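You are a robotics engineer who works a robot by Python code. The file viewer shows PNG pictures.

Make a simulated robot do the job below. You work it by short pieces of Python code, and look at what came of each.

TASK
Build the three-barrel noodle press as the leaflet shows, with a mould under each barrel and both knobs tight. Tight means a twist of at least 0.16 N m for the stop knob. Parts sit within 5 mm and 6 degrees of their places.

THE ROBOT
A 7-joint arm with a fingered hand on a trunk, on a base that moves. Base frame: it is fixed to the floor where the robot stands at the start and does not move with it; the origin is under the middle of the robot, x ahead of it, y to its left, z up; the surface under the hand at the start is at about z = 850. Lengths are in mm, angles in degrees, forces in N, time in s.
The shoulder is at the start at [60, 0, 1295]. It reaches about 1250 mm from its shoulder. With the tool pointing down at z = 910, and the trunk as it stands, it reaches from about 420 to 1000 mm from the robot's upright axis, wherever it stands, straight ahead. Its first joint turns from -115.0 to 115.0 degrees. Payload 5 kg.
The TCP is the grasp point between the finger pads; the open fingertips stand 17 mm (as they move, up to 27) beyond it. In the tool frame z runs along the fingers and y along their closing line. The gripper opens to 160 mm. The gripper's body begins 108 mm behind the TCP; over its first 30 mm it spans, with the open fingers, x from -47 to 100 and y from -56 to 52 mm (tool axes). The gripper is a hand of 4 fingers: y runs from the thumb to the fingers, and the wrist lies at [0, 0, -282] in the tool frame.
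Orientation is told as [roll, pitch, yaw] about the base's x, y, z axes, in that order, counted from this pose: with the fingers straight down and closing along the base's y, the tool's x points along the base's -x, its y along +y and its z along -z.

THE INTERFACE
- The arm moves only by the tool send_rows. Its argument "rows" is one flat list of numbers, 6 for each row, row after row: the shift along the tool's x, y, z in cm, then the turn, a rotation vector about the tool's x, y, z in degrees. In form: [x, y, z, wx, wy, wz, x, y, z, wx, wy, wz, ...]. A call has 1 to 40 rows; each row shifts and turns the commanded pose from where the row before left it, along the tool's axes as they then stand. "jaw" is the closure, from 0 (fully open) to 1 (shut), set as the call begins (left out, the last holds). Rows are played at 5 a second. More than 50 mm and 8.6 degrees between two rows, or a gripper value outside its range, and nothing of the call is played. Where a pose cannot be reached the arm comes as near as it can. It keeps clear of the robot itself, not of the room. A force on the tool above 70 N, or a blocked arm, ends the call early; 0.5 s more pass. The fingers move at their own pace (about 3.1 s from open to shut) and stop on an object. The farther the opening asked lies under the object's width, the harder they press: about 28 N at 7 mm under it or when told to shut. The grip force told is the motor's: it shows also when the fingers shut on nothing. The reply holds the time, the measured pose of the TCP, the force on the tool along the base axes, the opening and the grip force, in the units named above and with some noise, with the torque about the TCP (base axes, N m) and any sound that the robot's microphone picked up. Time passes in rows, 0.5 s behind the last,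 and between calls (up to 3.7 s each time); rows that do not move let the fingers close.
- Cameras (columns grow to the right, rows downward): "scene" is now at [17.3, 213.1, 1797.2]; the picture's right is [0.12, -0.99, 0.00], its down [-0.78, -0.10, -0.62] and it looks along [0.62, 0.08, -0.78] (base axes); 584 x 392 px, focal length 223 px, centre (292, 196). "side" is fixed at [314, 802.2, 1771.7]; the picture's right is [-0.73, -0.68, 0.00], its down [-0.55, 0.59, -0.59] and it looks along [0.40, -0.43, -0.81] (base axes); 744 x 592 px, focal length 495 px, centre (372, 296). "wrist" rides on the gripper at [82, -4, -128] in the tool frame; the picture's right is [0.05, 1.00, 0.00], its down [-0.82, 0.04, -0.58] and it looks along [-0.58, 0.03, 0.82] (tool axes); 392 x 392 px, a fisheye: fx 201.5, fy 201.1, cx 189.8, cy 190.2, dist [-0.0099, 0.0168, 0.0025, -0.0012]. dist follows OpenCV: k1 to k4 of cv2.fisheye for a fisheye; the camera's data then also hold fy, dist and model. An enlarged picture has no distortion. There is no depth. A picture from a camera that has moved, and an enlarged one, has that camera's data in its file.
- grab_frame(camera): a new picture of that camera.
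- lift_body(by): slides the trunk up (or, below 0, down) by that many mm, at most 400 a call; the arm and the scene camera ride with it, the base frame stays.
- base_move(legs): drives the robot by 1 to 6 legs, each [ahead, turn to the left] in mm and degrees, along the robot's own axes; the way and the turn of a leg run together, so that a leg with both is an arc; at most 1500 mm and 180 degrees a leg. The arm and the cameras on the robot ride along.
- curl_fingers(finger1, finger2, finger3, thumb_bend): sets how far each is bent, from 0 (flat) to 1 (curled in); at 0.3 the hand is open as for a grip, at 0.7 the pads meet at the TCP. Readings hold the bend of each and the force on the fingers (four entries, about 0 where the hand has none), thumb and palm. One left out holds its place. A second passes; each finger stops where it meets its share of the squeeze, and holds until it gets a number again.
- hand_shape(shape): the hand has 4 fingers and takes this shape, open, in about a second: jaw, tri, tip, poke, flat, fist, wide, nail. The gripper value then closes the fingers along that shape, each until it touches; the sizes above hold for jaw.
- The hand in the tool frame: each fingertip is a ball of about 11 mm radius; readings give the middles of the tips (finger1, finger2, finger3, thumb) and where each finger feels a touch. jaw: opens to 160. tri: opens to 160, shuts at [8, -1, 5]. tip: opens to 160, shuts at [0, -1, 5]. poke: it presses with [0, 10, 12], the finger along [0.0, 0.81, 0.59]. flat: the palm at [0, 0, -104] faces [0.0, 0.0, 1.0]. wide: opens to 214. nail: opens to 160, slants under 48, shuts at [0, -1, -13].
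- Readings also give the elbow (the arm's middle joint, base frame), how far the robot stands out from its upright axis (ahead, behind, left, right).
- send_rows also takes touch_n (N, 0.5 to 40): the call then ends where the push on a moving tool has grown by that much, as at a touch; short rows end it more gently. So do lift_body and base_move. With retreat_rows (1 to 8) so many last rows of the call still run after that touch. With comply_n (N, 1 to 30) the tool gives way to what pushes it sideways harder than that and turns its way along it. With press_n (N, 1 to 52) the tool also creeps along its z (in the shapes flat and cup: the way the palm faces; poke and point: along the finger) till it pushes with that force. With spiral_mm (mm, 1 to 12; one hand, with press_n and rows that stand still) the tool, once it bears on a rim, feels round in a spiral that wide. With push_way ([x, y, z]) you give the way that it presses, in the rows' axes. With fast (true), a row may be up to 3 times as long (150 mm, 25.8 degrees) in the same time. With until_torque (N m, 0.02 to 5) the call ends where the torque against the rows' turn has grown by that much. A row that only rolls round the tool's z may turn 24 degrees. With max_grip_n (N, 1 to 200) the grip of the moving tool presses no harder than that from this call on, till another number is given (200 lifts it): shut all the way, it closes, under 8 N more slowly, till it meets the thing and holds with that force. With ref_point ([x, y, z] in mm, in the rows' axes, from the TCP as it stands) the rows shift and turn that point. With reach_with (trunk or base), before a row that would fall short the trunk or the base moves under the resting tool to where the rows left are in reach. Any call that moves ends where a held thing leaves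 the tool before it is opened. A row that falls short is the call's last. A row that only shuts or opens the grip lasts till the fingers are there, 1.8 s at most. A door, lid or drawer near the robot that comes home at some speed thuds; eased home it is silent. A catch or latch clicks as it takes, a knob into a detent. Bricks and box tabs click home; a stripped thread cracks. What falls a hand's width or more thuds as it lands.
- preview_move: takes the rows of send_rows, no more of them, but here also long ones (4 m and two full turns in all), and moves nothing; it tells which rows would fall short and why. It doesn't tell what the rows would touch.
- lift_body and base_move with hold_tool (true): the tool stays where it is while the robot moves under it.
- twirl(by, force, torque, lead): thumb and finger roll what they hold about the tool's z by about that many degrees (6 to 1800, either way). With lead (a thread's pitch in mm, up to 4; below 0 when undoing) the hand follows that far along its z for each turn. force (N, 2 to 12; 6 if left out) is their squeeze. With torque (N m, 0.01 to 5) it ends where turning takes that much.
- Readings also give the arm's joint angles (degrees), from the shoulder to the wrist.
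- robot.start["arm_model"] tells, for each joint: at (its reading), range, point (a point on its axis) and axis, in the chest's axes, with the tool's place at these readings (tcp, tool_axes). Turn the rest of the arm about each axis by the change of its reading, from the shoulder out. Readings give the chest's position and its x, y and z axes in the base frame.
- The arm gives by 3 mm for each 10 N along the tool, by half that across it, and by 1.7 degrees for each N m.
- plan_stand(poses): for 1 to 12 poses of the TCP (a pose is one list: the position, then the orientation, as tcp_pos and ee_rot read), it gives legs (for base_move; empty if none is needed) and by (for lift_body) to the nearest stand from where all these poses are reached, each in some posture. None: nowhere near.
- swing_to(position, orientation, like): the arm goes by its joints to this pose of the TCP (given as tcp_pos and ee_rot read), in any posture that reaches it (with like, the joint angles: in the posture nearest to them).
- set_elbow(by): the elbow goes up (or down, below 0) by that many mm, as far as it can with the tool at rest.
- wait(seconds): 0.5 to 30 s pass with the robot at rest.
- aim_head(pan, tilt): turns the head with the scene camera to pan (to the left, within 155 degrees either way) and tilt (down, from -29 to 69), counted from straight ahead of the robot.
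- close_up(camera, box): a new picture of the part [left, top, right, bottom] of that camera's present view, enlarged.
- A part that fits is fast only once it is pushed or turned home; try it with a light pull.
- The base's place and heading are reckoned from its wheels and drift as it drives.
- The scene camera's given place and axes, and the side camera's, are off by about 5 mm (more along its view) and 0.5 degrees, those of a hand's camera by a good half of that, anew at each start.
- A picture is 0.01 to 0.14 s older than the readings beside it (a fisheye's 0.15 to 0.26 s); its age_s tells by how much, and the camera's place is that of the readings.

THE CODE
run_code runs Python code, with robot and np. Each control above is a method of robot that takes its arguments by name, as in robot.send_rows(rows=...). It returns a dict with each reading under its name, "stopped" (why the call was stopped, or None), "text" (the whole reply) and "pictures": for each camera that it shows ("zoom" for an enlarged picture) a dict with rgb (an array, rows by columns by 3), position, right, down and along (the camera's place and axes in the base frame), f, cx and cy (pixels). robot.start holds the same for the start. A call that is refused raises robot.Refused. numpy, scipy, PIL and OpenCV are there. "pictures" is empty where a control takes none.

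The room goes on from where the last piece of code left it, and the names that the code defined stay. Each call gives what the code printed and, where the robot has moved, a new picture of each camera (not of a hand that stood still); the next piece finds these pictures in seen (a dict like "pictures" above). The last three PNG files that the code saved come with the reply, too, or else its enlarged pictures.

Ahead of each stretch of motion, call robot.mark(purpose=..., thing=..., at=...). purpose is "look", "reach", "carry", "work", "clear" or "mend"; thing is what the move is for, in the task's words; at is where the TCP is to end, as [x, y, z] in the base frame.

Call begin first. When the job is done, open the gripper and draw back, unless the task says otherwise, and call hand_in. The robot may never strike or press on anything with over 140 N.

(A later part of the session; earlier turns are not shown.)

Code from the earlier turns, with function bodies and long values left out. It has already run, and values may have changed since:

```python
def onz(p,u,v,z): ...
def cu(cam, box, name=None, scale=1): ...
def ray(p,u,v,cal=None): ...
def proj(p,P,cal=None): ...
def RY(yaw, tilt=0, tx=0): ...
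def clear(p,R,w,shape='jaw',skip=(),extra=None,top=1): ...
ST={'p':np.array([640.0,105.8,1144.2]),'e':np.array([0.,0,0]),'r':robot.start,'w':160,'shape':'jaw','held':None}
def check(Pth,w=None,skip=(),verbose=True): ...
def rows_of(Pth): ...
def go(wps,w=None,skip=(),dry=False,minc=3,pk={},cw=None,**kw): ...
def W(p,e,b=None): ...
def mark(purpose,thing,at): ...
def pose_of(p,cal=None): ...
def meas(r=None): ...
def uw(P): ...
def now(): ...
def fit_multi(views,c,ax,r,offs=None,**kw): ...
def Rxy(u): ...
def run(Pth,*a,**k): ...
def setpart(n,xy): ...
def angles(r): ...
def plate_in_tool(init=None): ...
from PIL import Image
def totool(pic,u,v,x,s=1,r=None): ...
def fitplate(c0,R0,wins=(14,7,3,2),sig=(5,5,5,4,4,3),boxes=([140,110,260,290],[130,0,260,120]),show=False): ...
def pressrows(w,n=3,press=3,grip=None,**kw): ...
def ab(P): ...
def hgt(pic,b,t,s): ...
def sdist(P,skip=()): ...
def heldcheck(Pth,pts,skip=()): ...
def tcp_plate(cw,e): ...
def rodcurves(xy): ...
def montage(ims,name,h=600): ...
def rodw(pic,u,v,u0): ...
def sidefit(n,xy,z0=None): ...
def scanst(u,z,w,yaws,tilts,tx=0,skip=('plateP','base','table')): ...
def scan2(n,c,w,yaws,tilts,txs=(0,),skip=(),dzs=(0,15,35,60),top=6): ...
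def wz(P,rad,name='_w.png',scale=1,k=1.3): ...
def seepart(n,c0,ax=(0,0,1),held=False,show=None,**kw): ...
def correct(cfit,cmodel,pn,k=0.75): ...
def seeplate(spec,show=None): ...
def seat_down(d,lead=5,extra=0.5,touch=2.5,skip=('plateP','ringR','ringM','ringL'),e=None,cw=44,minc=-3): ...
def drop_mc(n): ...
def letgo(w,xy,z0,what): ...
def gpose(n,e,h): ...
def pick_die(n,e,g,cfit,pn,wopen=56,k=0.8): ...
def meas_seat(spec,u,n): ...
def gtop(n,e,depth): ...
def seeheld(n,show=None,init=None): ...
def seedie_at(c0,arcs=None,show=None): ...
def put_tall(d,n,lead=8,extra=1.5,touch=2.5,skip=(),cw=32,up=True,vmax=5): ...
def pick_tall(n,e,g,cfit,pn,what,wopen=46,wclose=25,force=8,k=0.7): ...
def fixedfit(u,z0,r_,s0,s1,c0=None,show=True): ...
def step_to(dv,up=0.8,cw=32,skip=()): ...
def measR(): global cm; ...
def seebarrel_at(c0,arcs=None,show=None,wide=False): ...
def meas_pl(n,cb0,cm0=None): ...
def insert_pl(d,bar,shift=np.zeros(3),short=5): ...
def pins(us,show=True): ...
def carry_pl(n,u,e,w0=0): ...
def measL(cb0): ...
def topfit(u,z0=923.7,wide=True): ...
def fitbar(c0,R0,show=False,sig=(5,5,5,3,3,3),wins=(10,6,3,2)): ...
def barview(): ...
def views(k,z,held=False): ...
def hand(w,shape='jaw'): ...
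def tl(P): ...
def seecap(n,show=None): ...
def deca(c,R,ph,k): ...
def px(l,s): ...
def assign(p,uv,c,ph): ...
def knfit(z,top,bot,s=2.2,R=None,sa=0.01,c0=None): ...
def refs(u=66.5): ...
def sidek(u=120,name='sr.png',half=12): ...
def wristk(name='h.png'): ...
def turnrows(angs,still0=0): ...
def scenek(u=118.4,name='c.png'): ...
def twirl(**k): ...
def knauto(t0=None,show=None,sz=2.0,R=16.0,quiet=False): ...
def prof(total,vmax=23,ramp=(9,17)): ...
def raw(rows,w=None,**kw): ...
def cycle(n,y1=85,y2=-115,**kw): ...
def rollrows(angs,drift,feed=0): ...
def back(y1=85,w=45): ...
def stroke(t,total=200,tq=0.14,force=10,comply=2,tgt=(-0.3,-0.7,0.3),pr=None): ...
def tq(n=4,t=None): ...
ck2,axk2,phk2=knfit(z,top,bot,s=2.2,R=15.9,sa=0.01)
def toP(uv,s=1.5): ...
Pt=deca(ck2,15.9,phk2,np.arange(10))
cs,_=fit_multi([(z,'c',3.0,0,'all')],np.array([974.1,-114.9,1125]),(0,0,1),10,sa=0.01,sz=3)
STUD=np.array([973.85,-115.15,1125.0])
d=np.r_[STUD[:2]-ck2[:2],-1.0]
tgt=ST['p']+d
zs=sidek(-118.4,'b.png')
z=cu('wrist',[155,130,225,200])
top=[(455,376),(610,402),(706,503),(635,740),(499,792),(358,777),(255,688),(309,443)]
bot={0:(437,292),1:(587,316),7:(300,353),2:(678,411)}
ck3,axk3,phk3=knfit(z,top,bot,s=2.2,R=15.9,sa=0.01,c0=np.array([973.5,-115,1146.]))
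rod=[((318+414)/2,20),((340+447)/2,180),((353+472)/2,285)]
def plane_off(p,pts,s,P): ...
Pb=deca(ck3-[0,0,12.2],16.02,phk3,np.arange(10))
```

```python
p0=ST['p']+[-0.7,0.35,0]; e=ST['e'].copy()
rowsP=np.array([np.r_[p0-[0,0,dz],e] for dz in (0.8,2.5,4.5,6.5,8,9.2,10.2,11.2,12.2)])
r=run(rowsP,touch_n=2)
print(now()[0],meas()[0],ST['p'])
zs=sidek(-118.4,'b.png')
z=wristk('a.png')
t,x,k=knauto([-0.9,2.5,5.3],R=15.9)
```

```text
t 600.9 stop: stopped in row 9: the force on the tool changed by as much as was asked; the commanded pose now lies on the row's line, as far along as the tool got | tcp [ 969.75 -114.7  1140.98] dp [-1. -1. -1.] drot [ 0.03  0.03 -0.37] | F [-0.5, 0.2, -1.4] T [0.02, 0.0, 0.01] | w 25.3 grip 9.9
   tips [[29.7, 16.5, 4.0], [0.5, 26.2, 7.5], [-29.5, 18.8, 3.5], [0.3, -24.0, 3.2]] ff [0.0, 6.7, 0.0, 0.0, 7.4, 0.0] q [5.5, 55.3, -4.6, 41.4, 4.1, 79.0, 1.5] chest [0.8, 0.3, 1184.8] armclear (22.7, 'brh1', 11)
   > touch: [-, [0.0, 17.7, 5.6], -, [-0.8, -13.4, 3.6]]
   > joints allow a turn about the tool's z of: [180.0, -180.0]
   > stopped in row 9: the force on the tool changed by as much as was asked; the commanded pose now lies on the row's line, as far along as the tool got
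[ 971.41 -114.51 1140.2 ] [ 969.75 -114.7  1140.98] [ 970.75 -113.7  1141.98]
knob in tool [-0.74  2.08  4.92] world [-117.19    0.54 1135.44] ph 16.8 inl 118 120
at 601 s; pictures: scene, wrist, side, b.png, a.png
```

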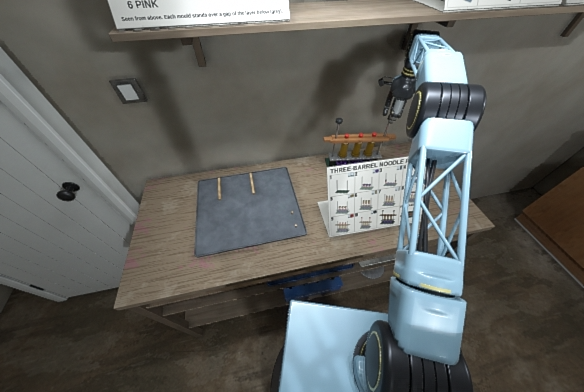

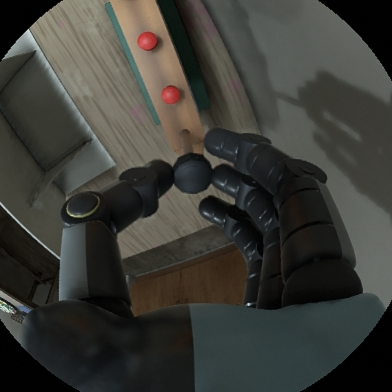

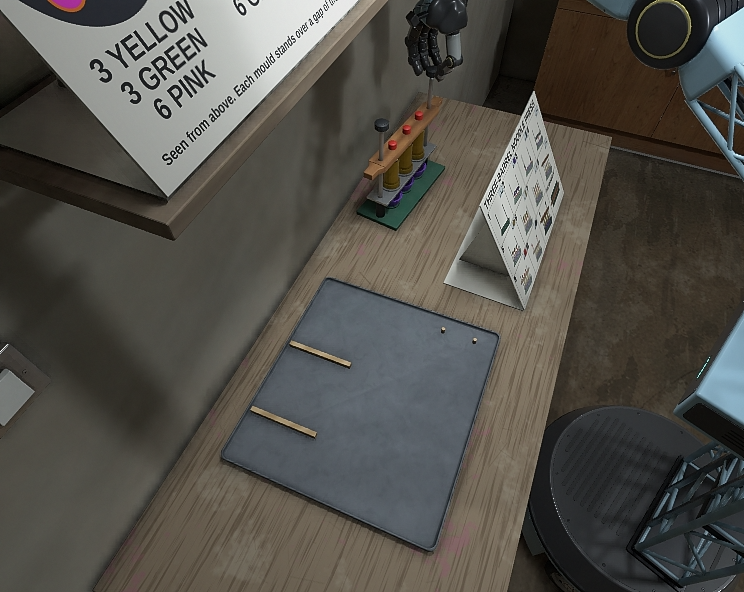

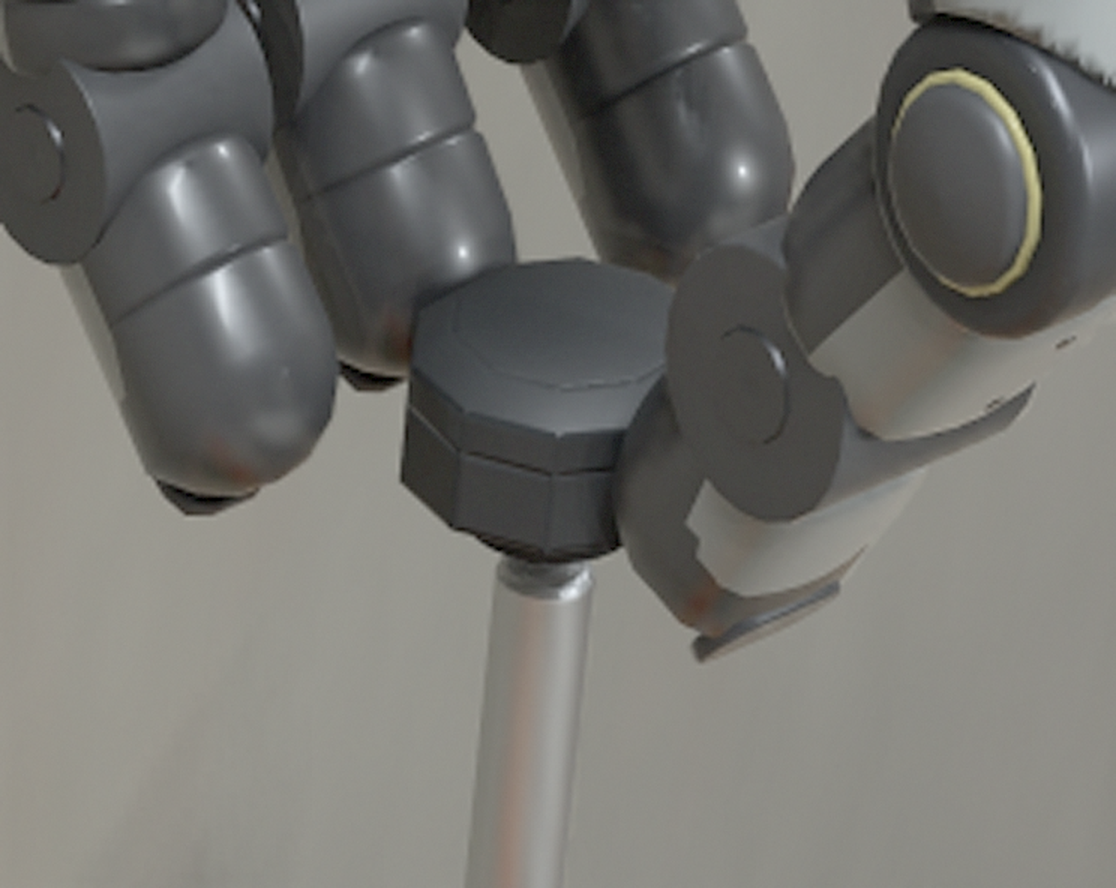

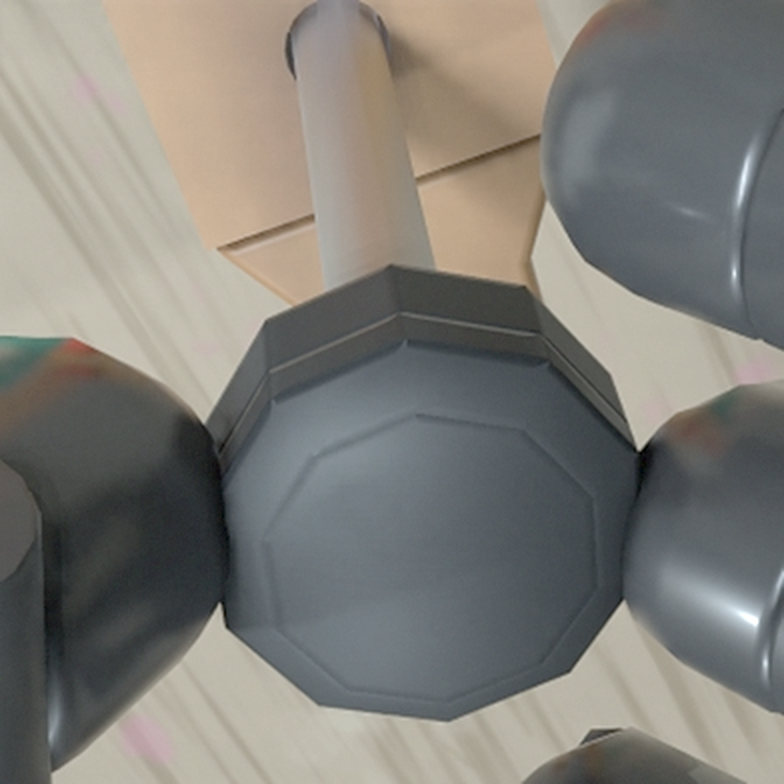

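```python
angs=np.cumsum([4,7]+[8]*10+[6,3])
Pth=np.array(turnrows(angs,still0=3))
print(check(Pth,25,skip=('rodR',)))
print(robot.preview_move(rows=rows_of(Pth))['text'])
# whole yaw range with the upright tool
for y in range(65,-270,-30):
    print(y,clear(np.array([973.5,-115.3,1136.]),RY(y),47,'jaw',skip=('rodR',),top=2))
```

```text
rows 17 hand [(27.6, 'wall', 12, [88.0, -4.0, -140.0]), (28.0, 'brh1', 0, [0.0, 0.0, -282.0])] arm (23.2, 'brh1', 11) q_end [  1.  64. -21.  26.  15.  92. 100.] j7 1 100 ikerr 0.0
(27.6, 23.2)
every row is in reach
fingertips at the last pose, as now bent (base frame): [[999.0, -141.0, 1142.0], [967.0, -140.0, 1139.0], [942.0, -122.0, 1141.0], [985.0, -93.0, 1138.0]]
65 [(29.1, 'brh1', [0.0, 0.0, -282.0]), (44.0, 'shelf', [0.0, 0.0, -282.0])]
35 [(29.1, 'brh1', [0.0, 0.0, -282.0]), (44.0, 'shelf', [0.0, 0.0, -282.0])]
5 [(29.1, 'brh1', [0.0, 0.0, -282.0]), (44.0, 'shelf', [0.0, 0.0, -282.0])]
-25 [(29.1, 'brh1', [0.0, 0.0, -282.0]), (44.0, 'shelf', [0.0, 0.0, -282.0])]
-55 [(29.1, 'brh1', [0.0, 0.0, -282.0]), (44.0, 'shelf', [0.0, 0.0, -282.0])]
-85 [(29.1, 'brh1', [0.0, 0.0, -282.0]), (44.0, 'shelf', [0.0, 0.0, -282.0])]
-115 [(29.1, 'brh1', [0.0, 0.0, -282.0]), (44.0, 'shelf', [0.0, 0.0, -282.0])]
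-145 [(29.1, 'brh1', [0.0, 0.0, -282.0]), (33.4, 'wall', [88.0, -4.0, -140.0])]
-175 [(29.1, 'brh1', [0.0, 0.0, -282.0]), (31.5, 'wall', [88.0, -4.0, -140.0])]
-205 [(29.1, 'brh1', [0.0, 0.0, -282.0]), (44.0, 'shelf', [0.0, 0.0, -282.0])]
-235 [(29.1, 'brh1', [0.0, 0.0, -282.0]), (44.0, 'shelf', [0.0, 0.0, -282.0])]
-265 [(29.1, 'brh1', [0.0, 0.0, -282.0]), (44.0, 'shelf', [0.0, 0.0, -282.0])]
at 601 s; pictures: scene, wrist, side
```

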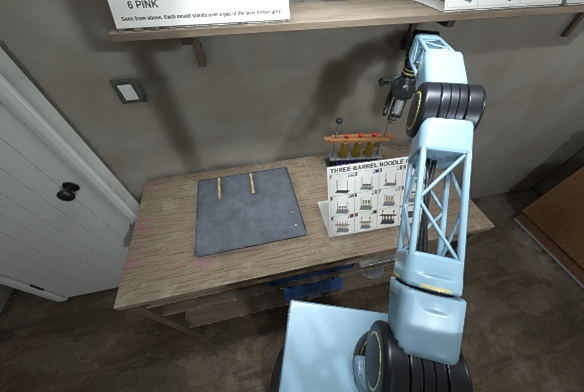

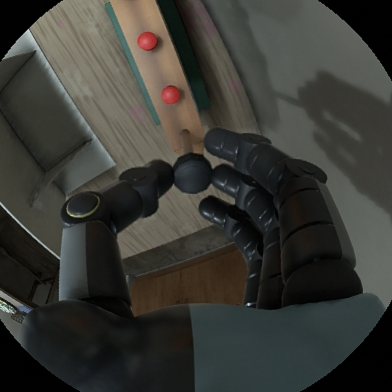

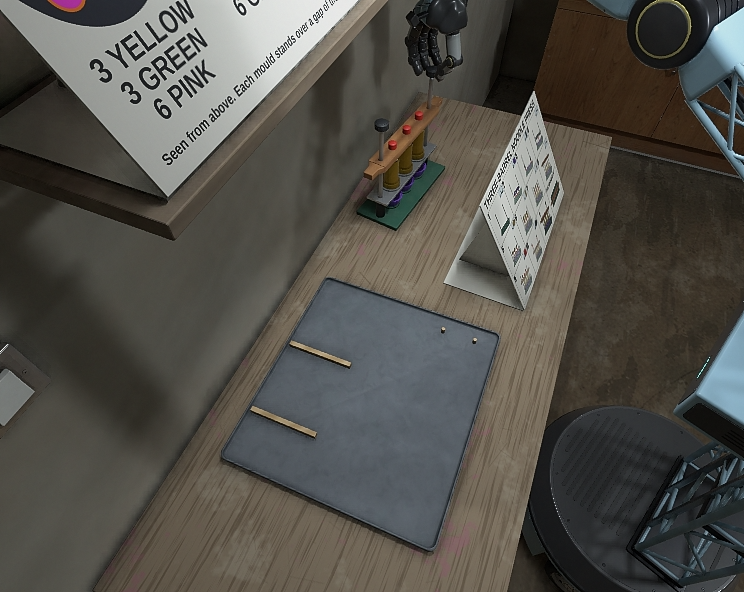

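```python
mark('work','right knob: screw it on',Pth[-1,:3])
r=run(Pth,press_n=3,until_torque=0.1)
print(now()[0],meas()[0],ST['p'],ST['e'])
zs=sidek(-118.4,'b.png')
z=wristk('a.png')
t,x,k=knauto([-0.9,2.2,5.0],R=15.9)
```

```text
t 604.8 stop: None | tcp [ 972.55 -112.51 1137.88] dp [-1. -1. -1.] drot [ 0.18  0.19 -0.47] | F [-5.0, 0.6, 3.5] T [-0.01, 0.05, 0.01] | w 25.6 grip 8.9
   tips [[29.7, 16.5, 4.0], [0.5, 26.2, 7.5], [-29.5, 18.8, 3.5], [-0.2, -23.6, 2.8]] ff [0.0, 8.0, 0.0, 0.1, 7.3, 0.1] q [1.5, 64.7, -20.3, 24.1, 14.0, 93.0, 100.3] chest [0.3, 0.1, 1184.9] armclear (23.8, 'brh1', 11)
   > touch: [-, [0.2, 18.6, 5.7], -, [-0.9, -14.6, 3.8]]
   > joints allow a turn about the tool's z of: [70.0, -280.0]
[ 973.99 -113.14 1139.47] [ 972.55 -112.51 1137.88] [ 973.55 -111.51 1138.88] [-200.    -0.4   -4.3]
knob in tool [-1.51  2.44  4.16] world [-116.35   -1.39 1135.51] ph 26.2 inl 119 120
at 605 s; pictures: scene, wrist, side, b.png, a.png
```

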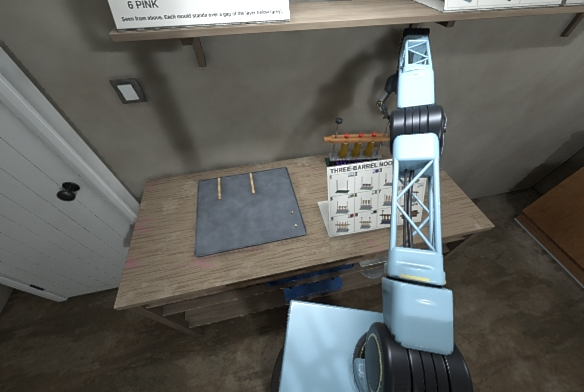

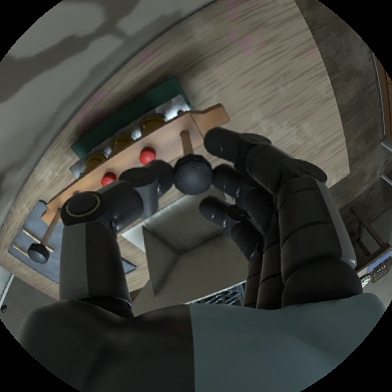

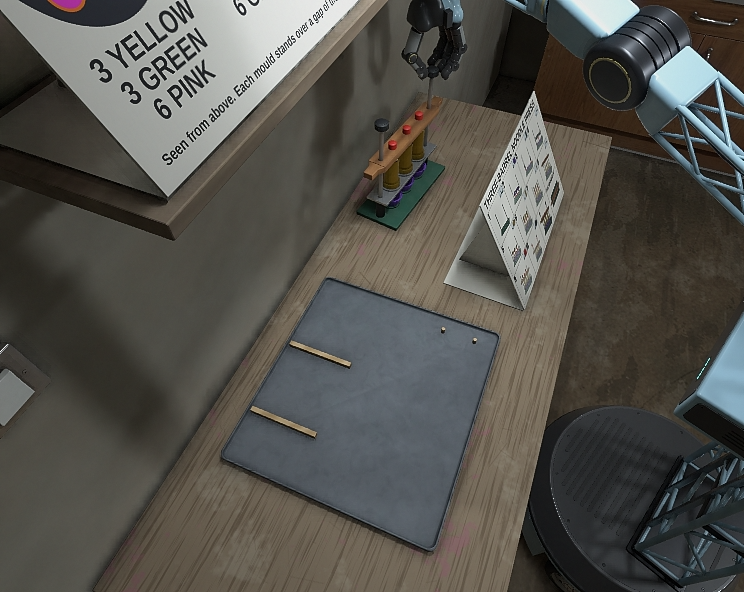

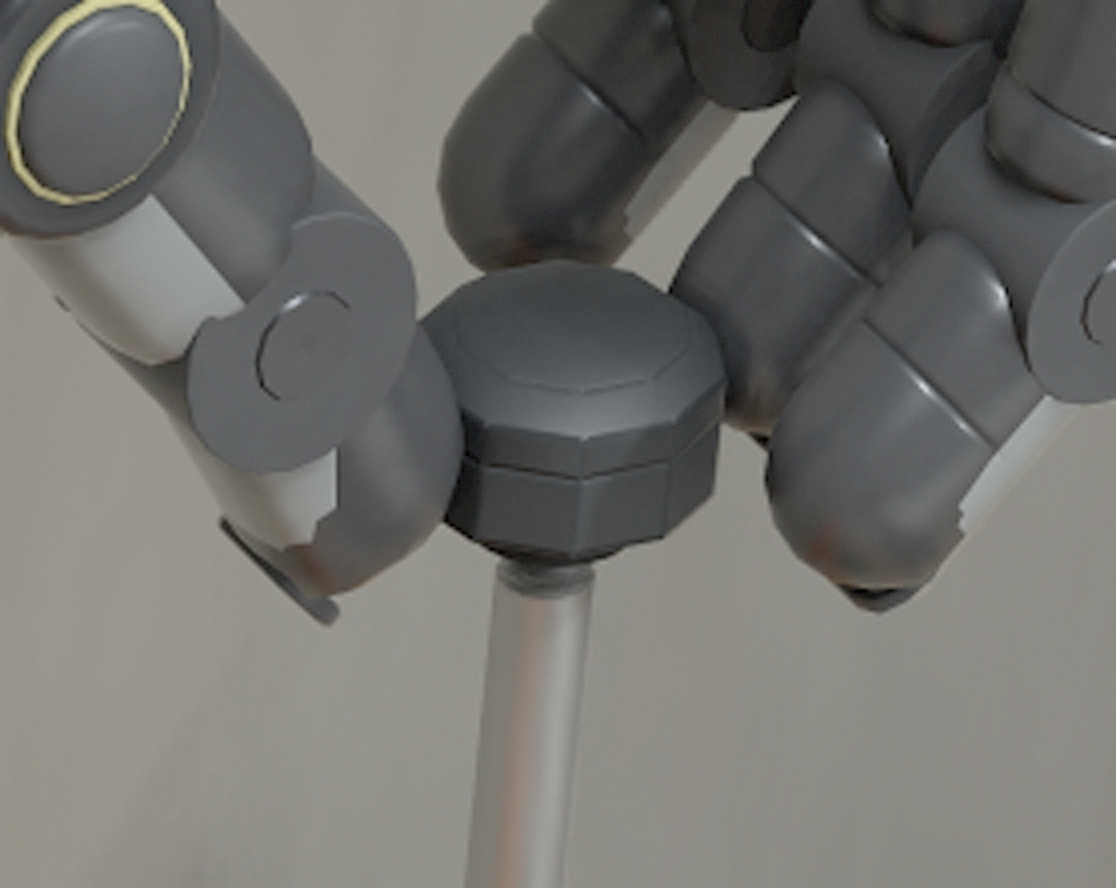

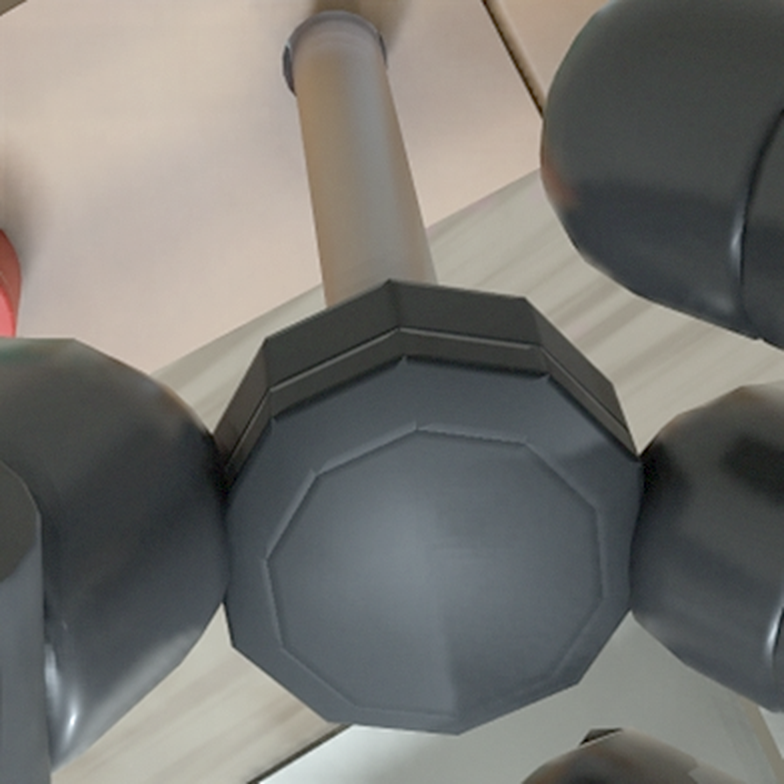

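```python
DRIFT=np.zeros(3)
e0=ST['e'].copy(); K=ST['p']+RY(*e0)@t+np.array([-0.75,0,0.5])
tgt=np.array([-0.3,-0.7,0.3])
v=np.cumsum(prof(262,vmax=22)); Pth=[np.r_[ST['p'],e0]]*2
for a in v:
    f=min(1,a/150); f=f*f*(3-2*f); e=np.array([e0[0]+a,e0[1]*(1-f),e0[2]*(1-f)])
    Pth.append(np.r_[K-RY(*e)@(t*(1-f)+tgt*f),e])
Pth=np.array(Pth); print(check(Pth,47,skip=('rodR',)))
print(np.array(rows_of(Pth)).reshape(-1,6).round(2))
```

```text
rows 16 hand [(29.8, 'wall', 4, [88.0, -4.0, -140.0]), (29.9, 'brh1', 7, [0.0, 0.0, -282.0])] arm (26.7, 'brh1', 11) q_end [  12.   61.   18.   33.  -16.   88. -154.] j7 -154 100 ikerr 0.0002
(29.8, 26.7)
[[  0.     0.     0.     0.     0.     0.  ]
 [  0.     0.     0.     0.     0.     0.  ]
 [ -0.11   0.01  -0.05   0.1    0.64  -8.65]
 [ -0.08  -0.01   0.02   0.39   1.15 -16.33]
 [ -0.1    0.02   0.05   0.77   1.29 -21.15]
 [ -0.07   0.04   0.07   0.94   0.99 -21.17]
 [ -0.05   0.05   0.08   0.96   0.66 -21.18]
 [ -0.02   0.04   0.07   0.84   0.36 -21.19]
 [  0.     0.03   0.05   0.58   0.12 -21.19]
 [  0.02  -0.     0.02   0.19   0.02 -21.19]
 [  0.02  -0.02   0.     0.     0.   -21.19]
 [  0.02  -0.02   0.     0.     0.   -21.19]
 [  0.02  -0.02   0.     0.     0.   -21.19]
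 [  0.02  -0.02   0.     0.     0.   -21.19]
 [  0.02  -0.01   0.     0.     0.   -16.37]
 [  0.01  -0.01   0.     0.     0.    -8.67]]
at 605 s; pictures: none, as the robot has not moved
```

```python
ST['held']=None
r=run(Pth,47,fast=True)
print(now()[0],meas()[0],ST['p'],ST['e'])
t,x,k=knauto([-0.3,-0.7,0.3],show='a.png',R=15.9)
zs=sidek(-118.4,'b.png')
```

```text
t 610.7 stop: None | tcp [ 970.04 -115.3  1135.08] dp [ 0.32 -1.78 -0.62] drot [-0.31 -0.13 -0.27] | F [-0.1, 0.6, -0.1] T [0.0, 0.03, 0.03] | w 47.7 grip 0.0
   tips [[30.4, 33.8, 5.6], [-0.7, 34.4, 5.3], [-30.4, 33.6, 6.1], [0.0, -36.5, 4.4]] ff [0.1, 0.0, 0.0, 0.0, 0.0, 0.1] q [11.3, 61.5, 16.3, 30.6, -14.6, 88.7, -155.1] chest [0.8, 0.3, 1184.9] armclear (24.9, 'brh1', 11)
   > joints allow a turn about the tool's z of: [340.0, -20.0]
[ 969.75 -116.32 1134.83] [ 970.04 -115.3  1135.08] [ 969.71 -113.52 1135.7 ] [62. -0. -0.]
knob in tool [-2.89 -0.35 -0.37] world [-115.06   -1.33 1135.18] ph 26.1 inl 118 120
at 611 s; pictures: scene, wrist, side, a.png, b.png
```

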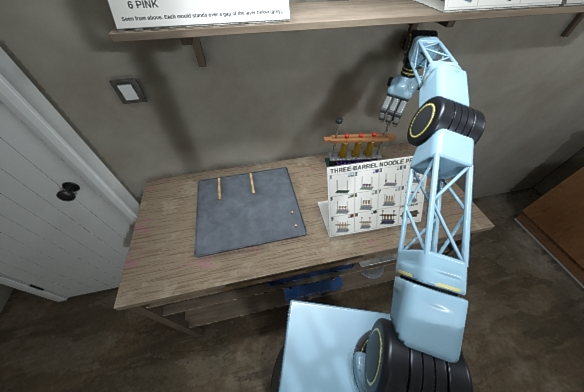

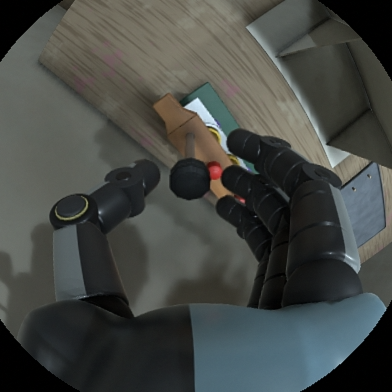

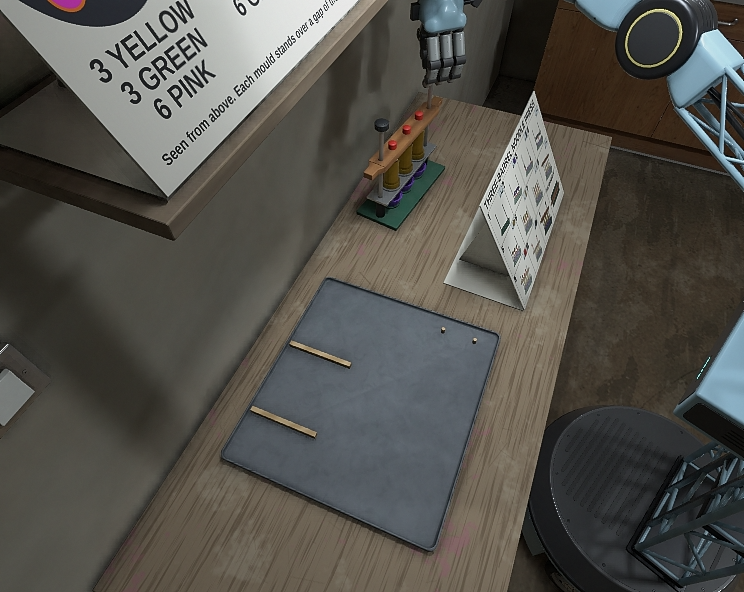

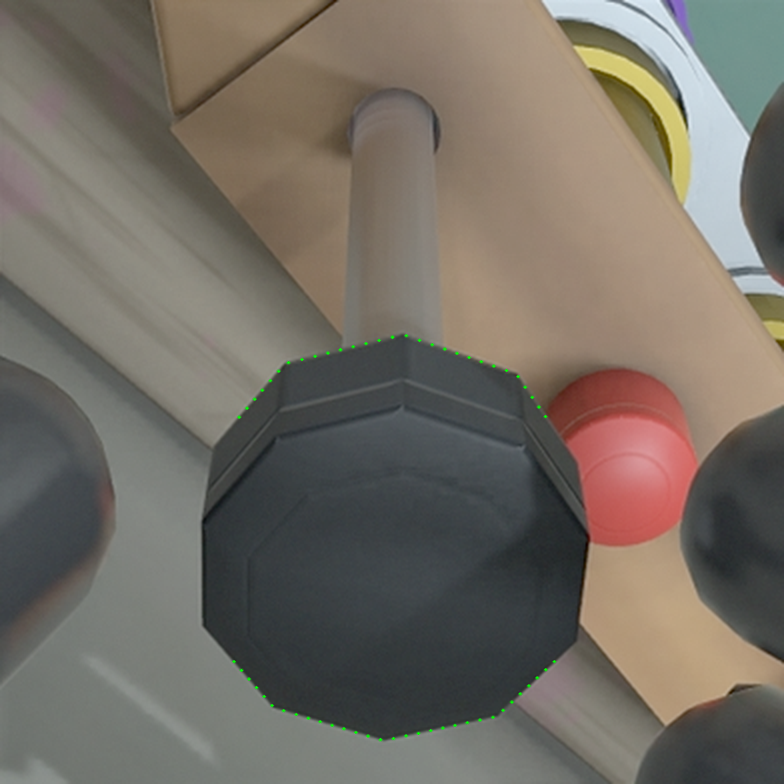

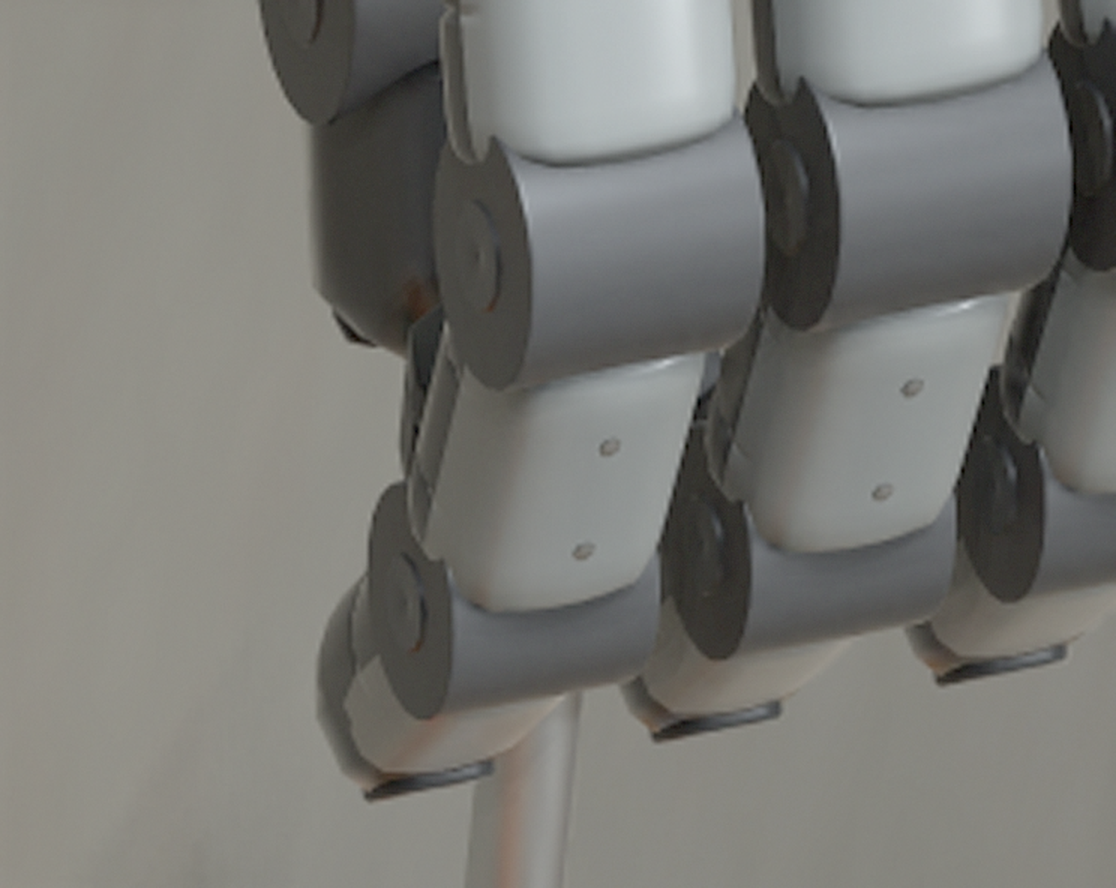

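```python
DRIFT=np.array([0.5,1.9,0.])
r=stroke(t,total=315,tq=0.14)
t,x,k=knauto([-0.3,-0.7,0.3],show='a.png',R=15.9)
zs=sidek(-118.4,'b.png')
```

```text
t 617.0 stop None tcp [ 970.6 -111.7 1134.7] e [-254.    -0.1   -0. ] F [4.9, 4.0, 0.7] T [0.0, 0.02, 0.03] w 24.8 g 10.4 ff [0.1, 4.0, 0.0, 0.0, 10.2, 0.1] q [1.0, 62.0, -23.0, 31.0, 20.0, 89.0, 151.0] (25.1, 'brh1', 11) []
knob in tool [ 2.12  0.4  -0.01] world [-115.46   -0.78 1134.65] ph 12.5 inl 120 120
at 617 s; pictures: scene, wrist, side, a.png, b.png
```

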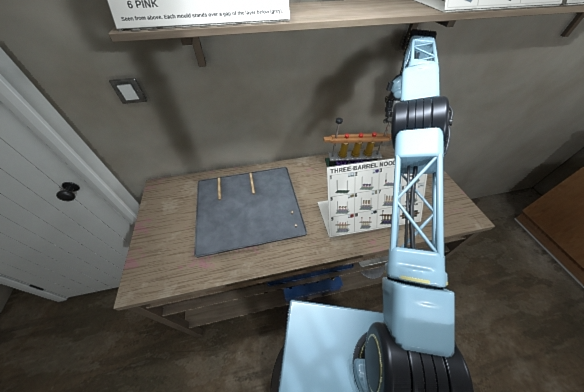

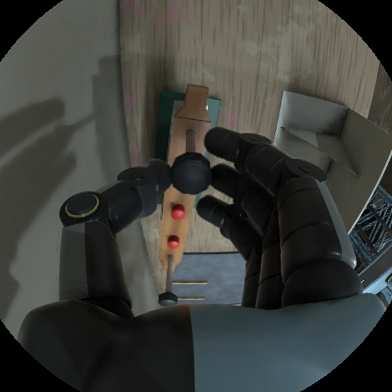

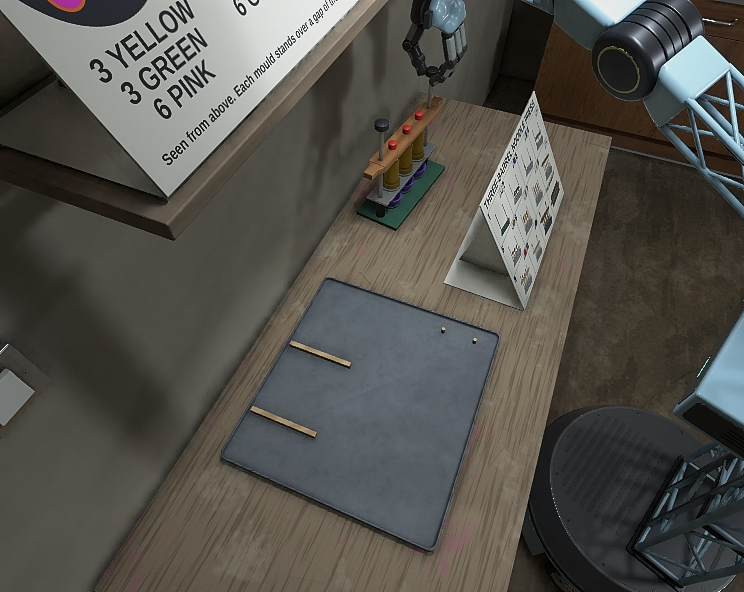

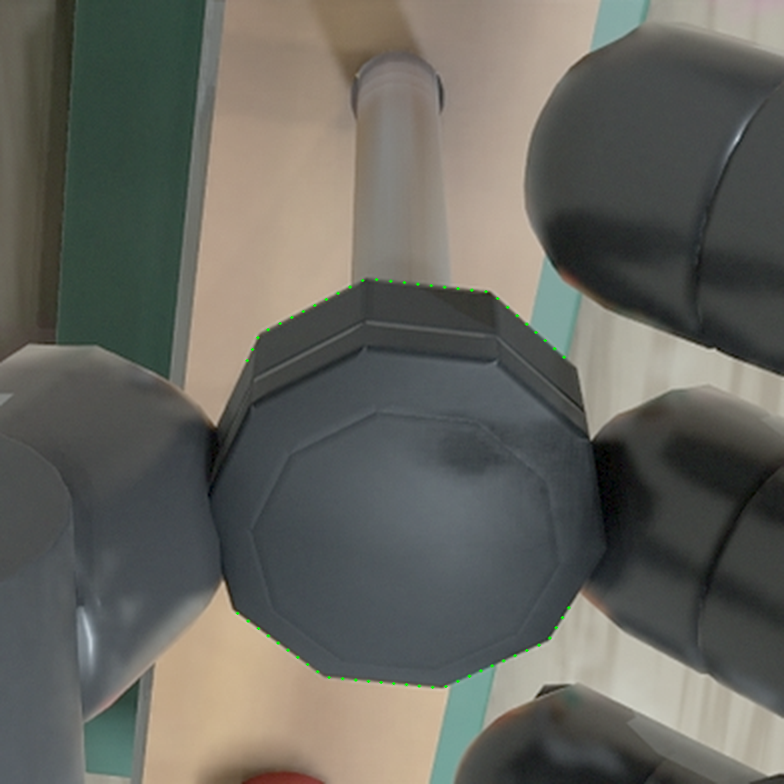

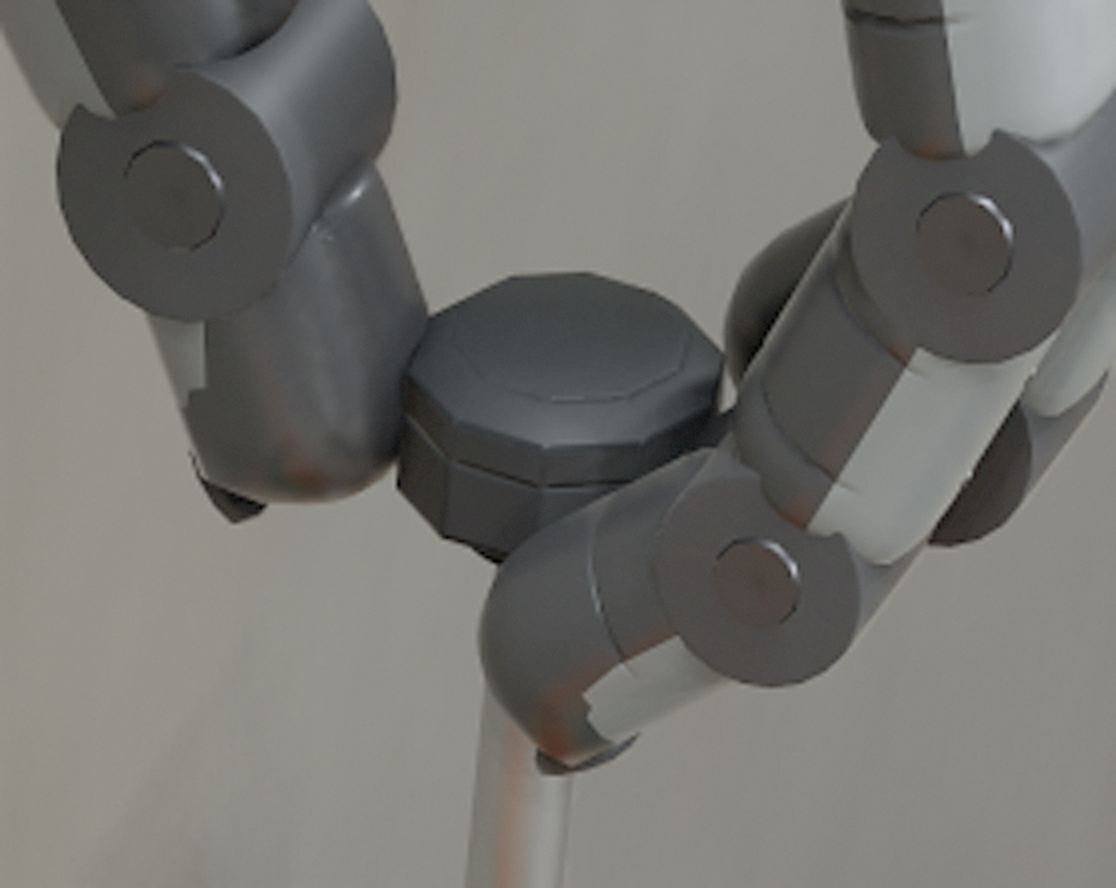

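```python
r=cycle(1,y1=62,y2=-253)
t,x,k=knauto([-0.3,-0.7,0.3],show='a.png',R=15.9)
zs=sidek(-118.4,'b.png')
```

```text
t 623.2 stop None tcp [ 970.6 -110.2 1134.6] e [62.6 -0.1 -0. ] F [0.6, -0.5, 0.4] T [0.01, 0.04, 0.01] w 44.3 g 0.1 ff [0.0, 0.0, 0.0, 0.0, 0.0, 0.0] q [12.0, 62.0, 18.0, 30.0, -16.0, 89.0, -155.0] (24.2, 'brh1', 11) []
knob in tool [ 1.06 -2.77  2.04] world [-114.25   -0.05 1133.32] ph 13.0 inl 120 120
t 629.5 stop None tcp [ 971.1 -112.7 1131.7] e [-253.4   -0.    -0.3] F [1.8, 3.0, 0.1] T [0.01, 0.03, 0.1] w 23.5 g 9.7 ff [0.1, 4.7, 0.0, 0.0, 8.5, 0.0] q [2.0, 62.0, -21.0, 30.0, 18.0, 89.0, 151.0] (28.2, 'brh1', 11) []
knob in tool [ 1.01  0.53 -1.79] world [-115.09   -2.32 1133.31] ph 34.6 inl 120 120
at 630 s; pictures: scene, wrist, side, a.png, b.png
```

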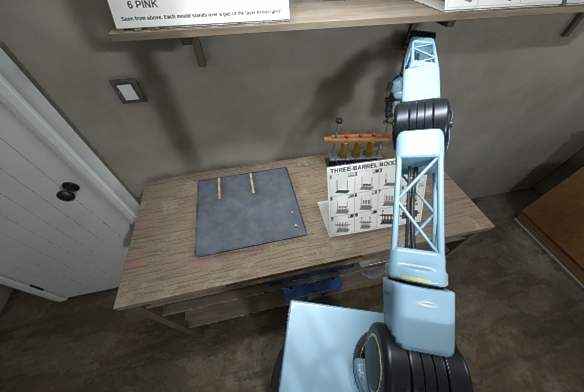

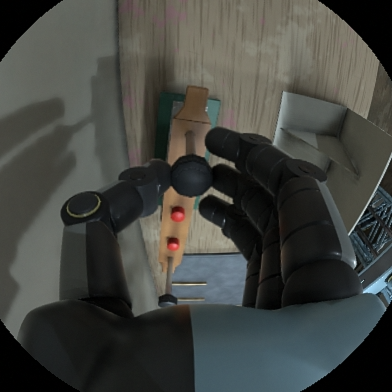

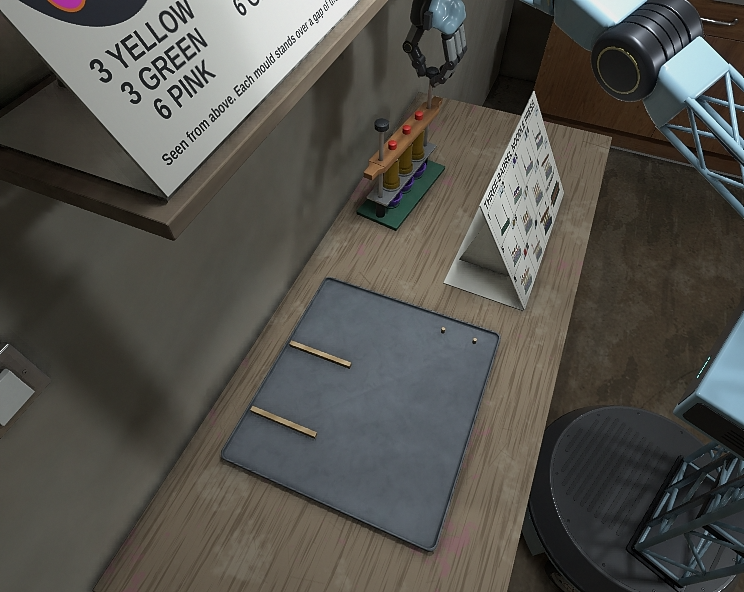

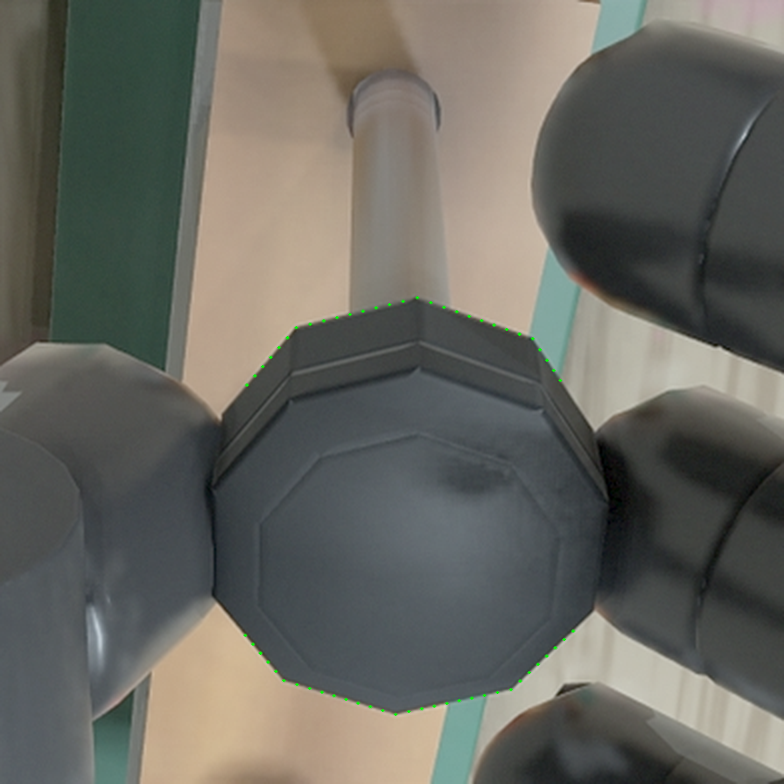

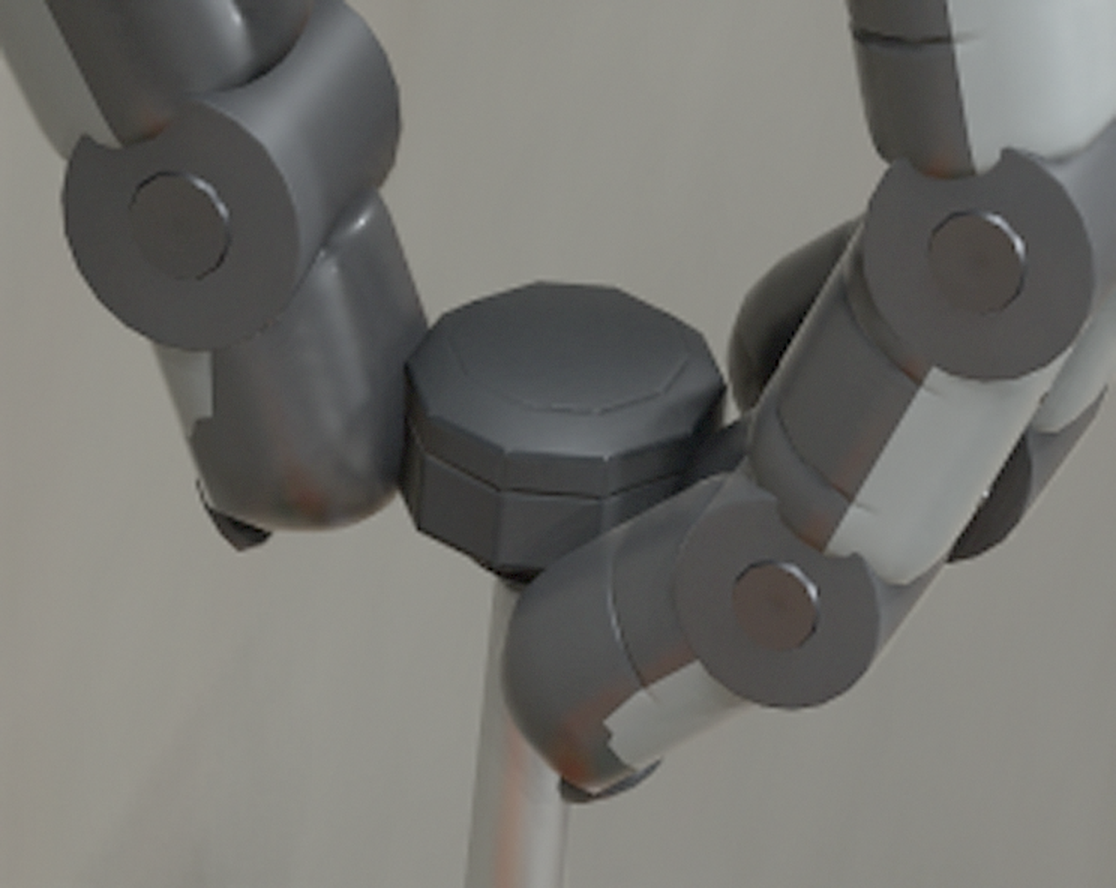

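```python
r=cycle(1,y1=62,y2=-253)
t,x,k=knauto([-0.3,-0.7,0.3],show='a.png',R=15.9)
zs=sidek(-118.4,'b.png')
```

```text
t 635.1 stop None tcp [ 971. -112. 1132.] e [62.2 -0.1 -0.1] F [0.4, 0.1, 0.2] T [0.02, 0.0, 0.0] w 45.2 g 0.0 ff [0.1, 0.1, 0.0, 0.0, 0.1, 0.1] q [12.0, 62.0, 20.0, 31.0, -18.0, 89.0, -154.0] (28.5, 'brh1', 11) []
knob in tool [ 1.41 -1.91 -0.93] world [-116.13   -1.83 1133.8 ] ph 34.4 inl 116 120
t 641.3 stop None tcp [ 970.4 -114.6 1132.1] e [-253.2   -0.2   -0.2] F [1.6, 0.1, 0.7] T [-0.04, 0.05, 0.05] w 21.4 g 10.1 ff [0.0, 6.8, 0.1, 0.0, 8.7, 0.1] q [2.0, 62.0, -20.0, 30.0, 17.0, 89.0, 151.0] (28.5, 'brh1', 11) []
knob in tool [-0.89  0.55 -0.86] world [-115.41   -1.91 1131.96] ph 21.6 inl 120 120
at 641 s; pictures: scene, wrist, side, a.png, b.png
```

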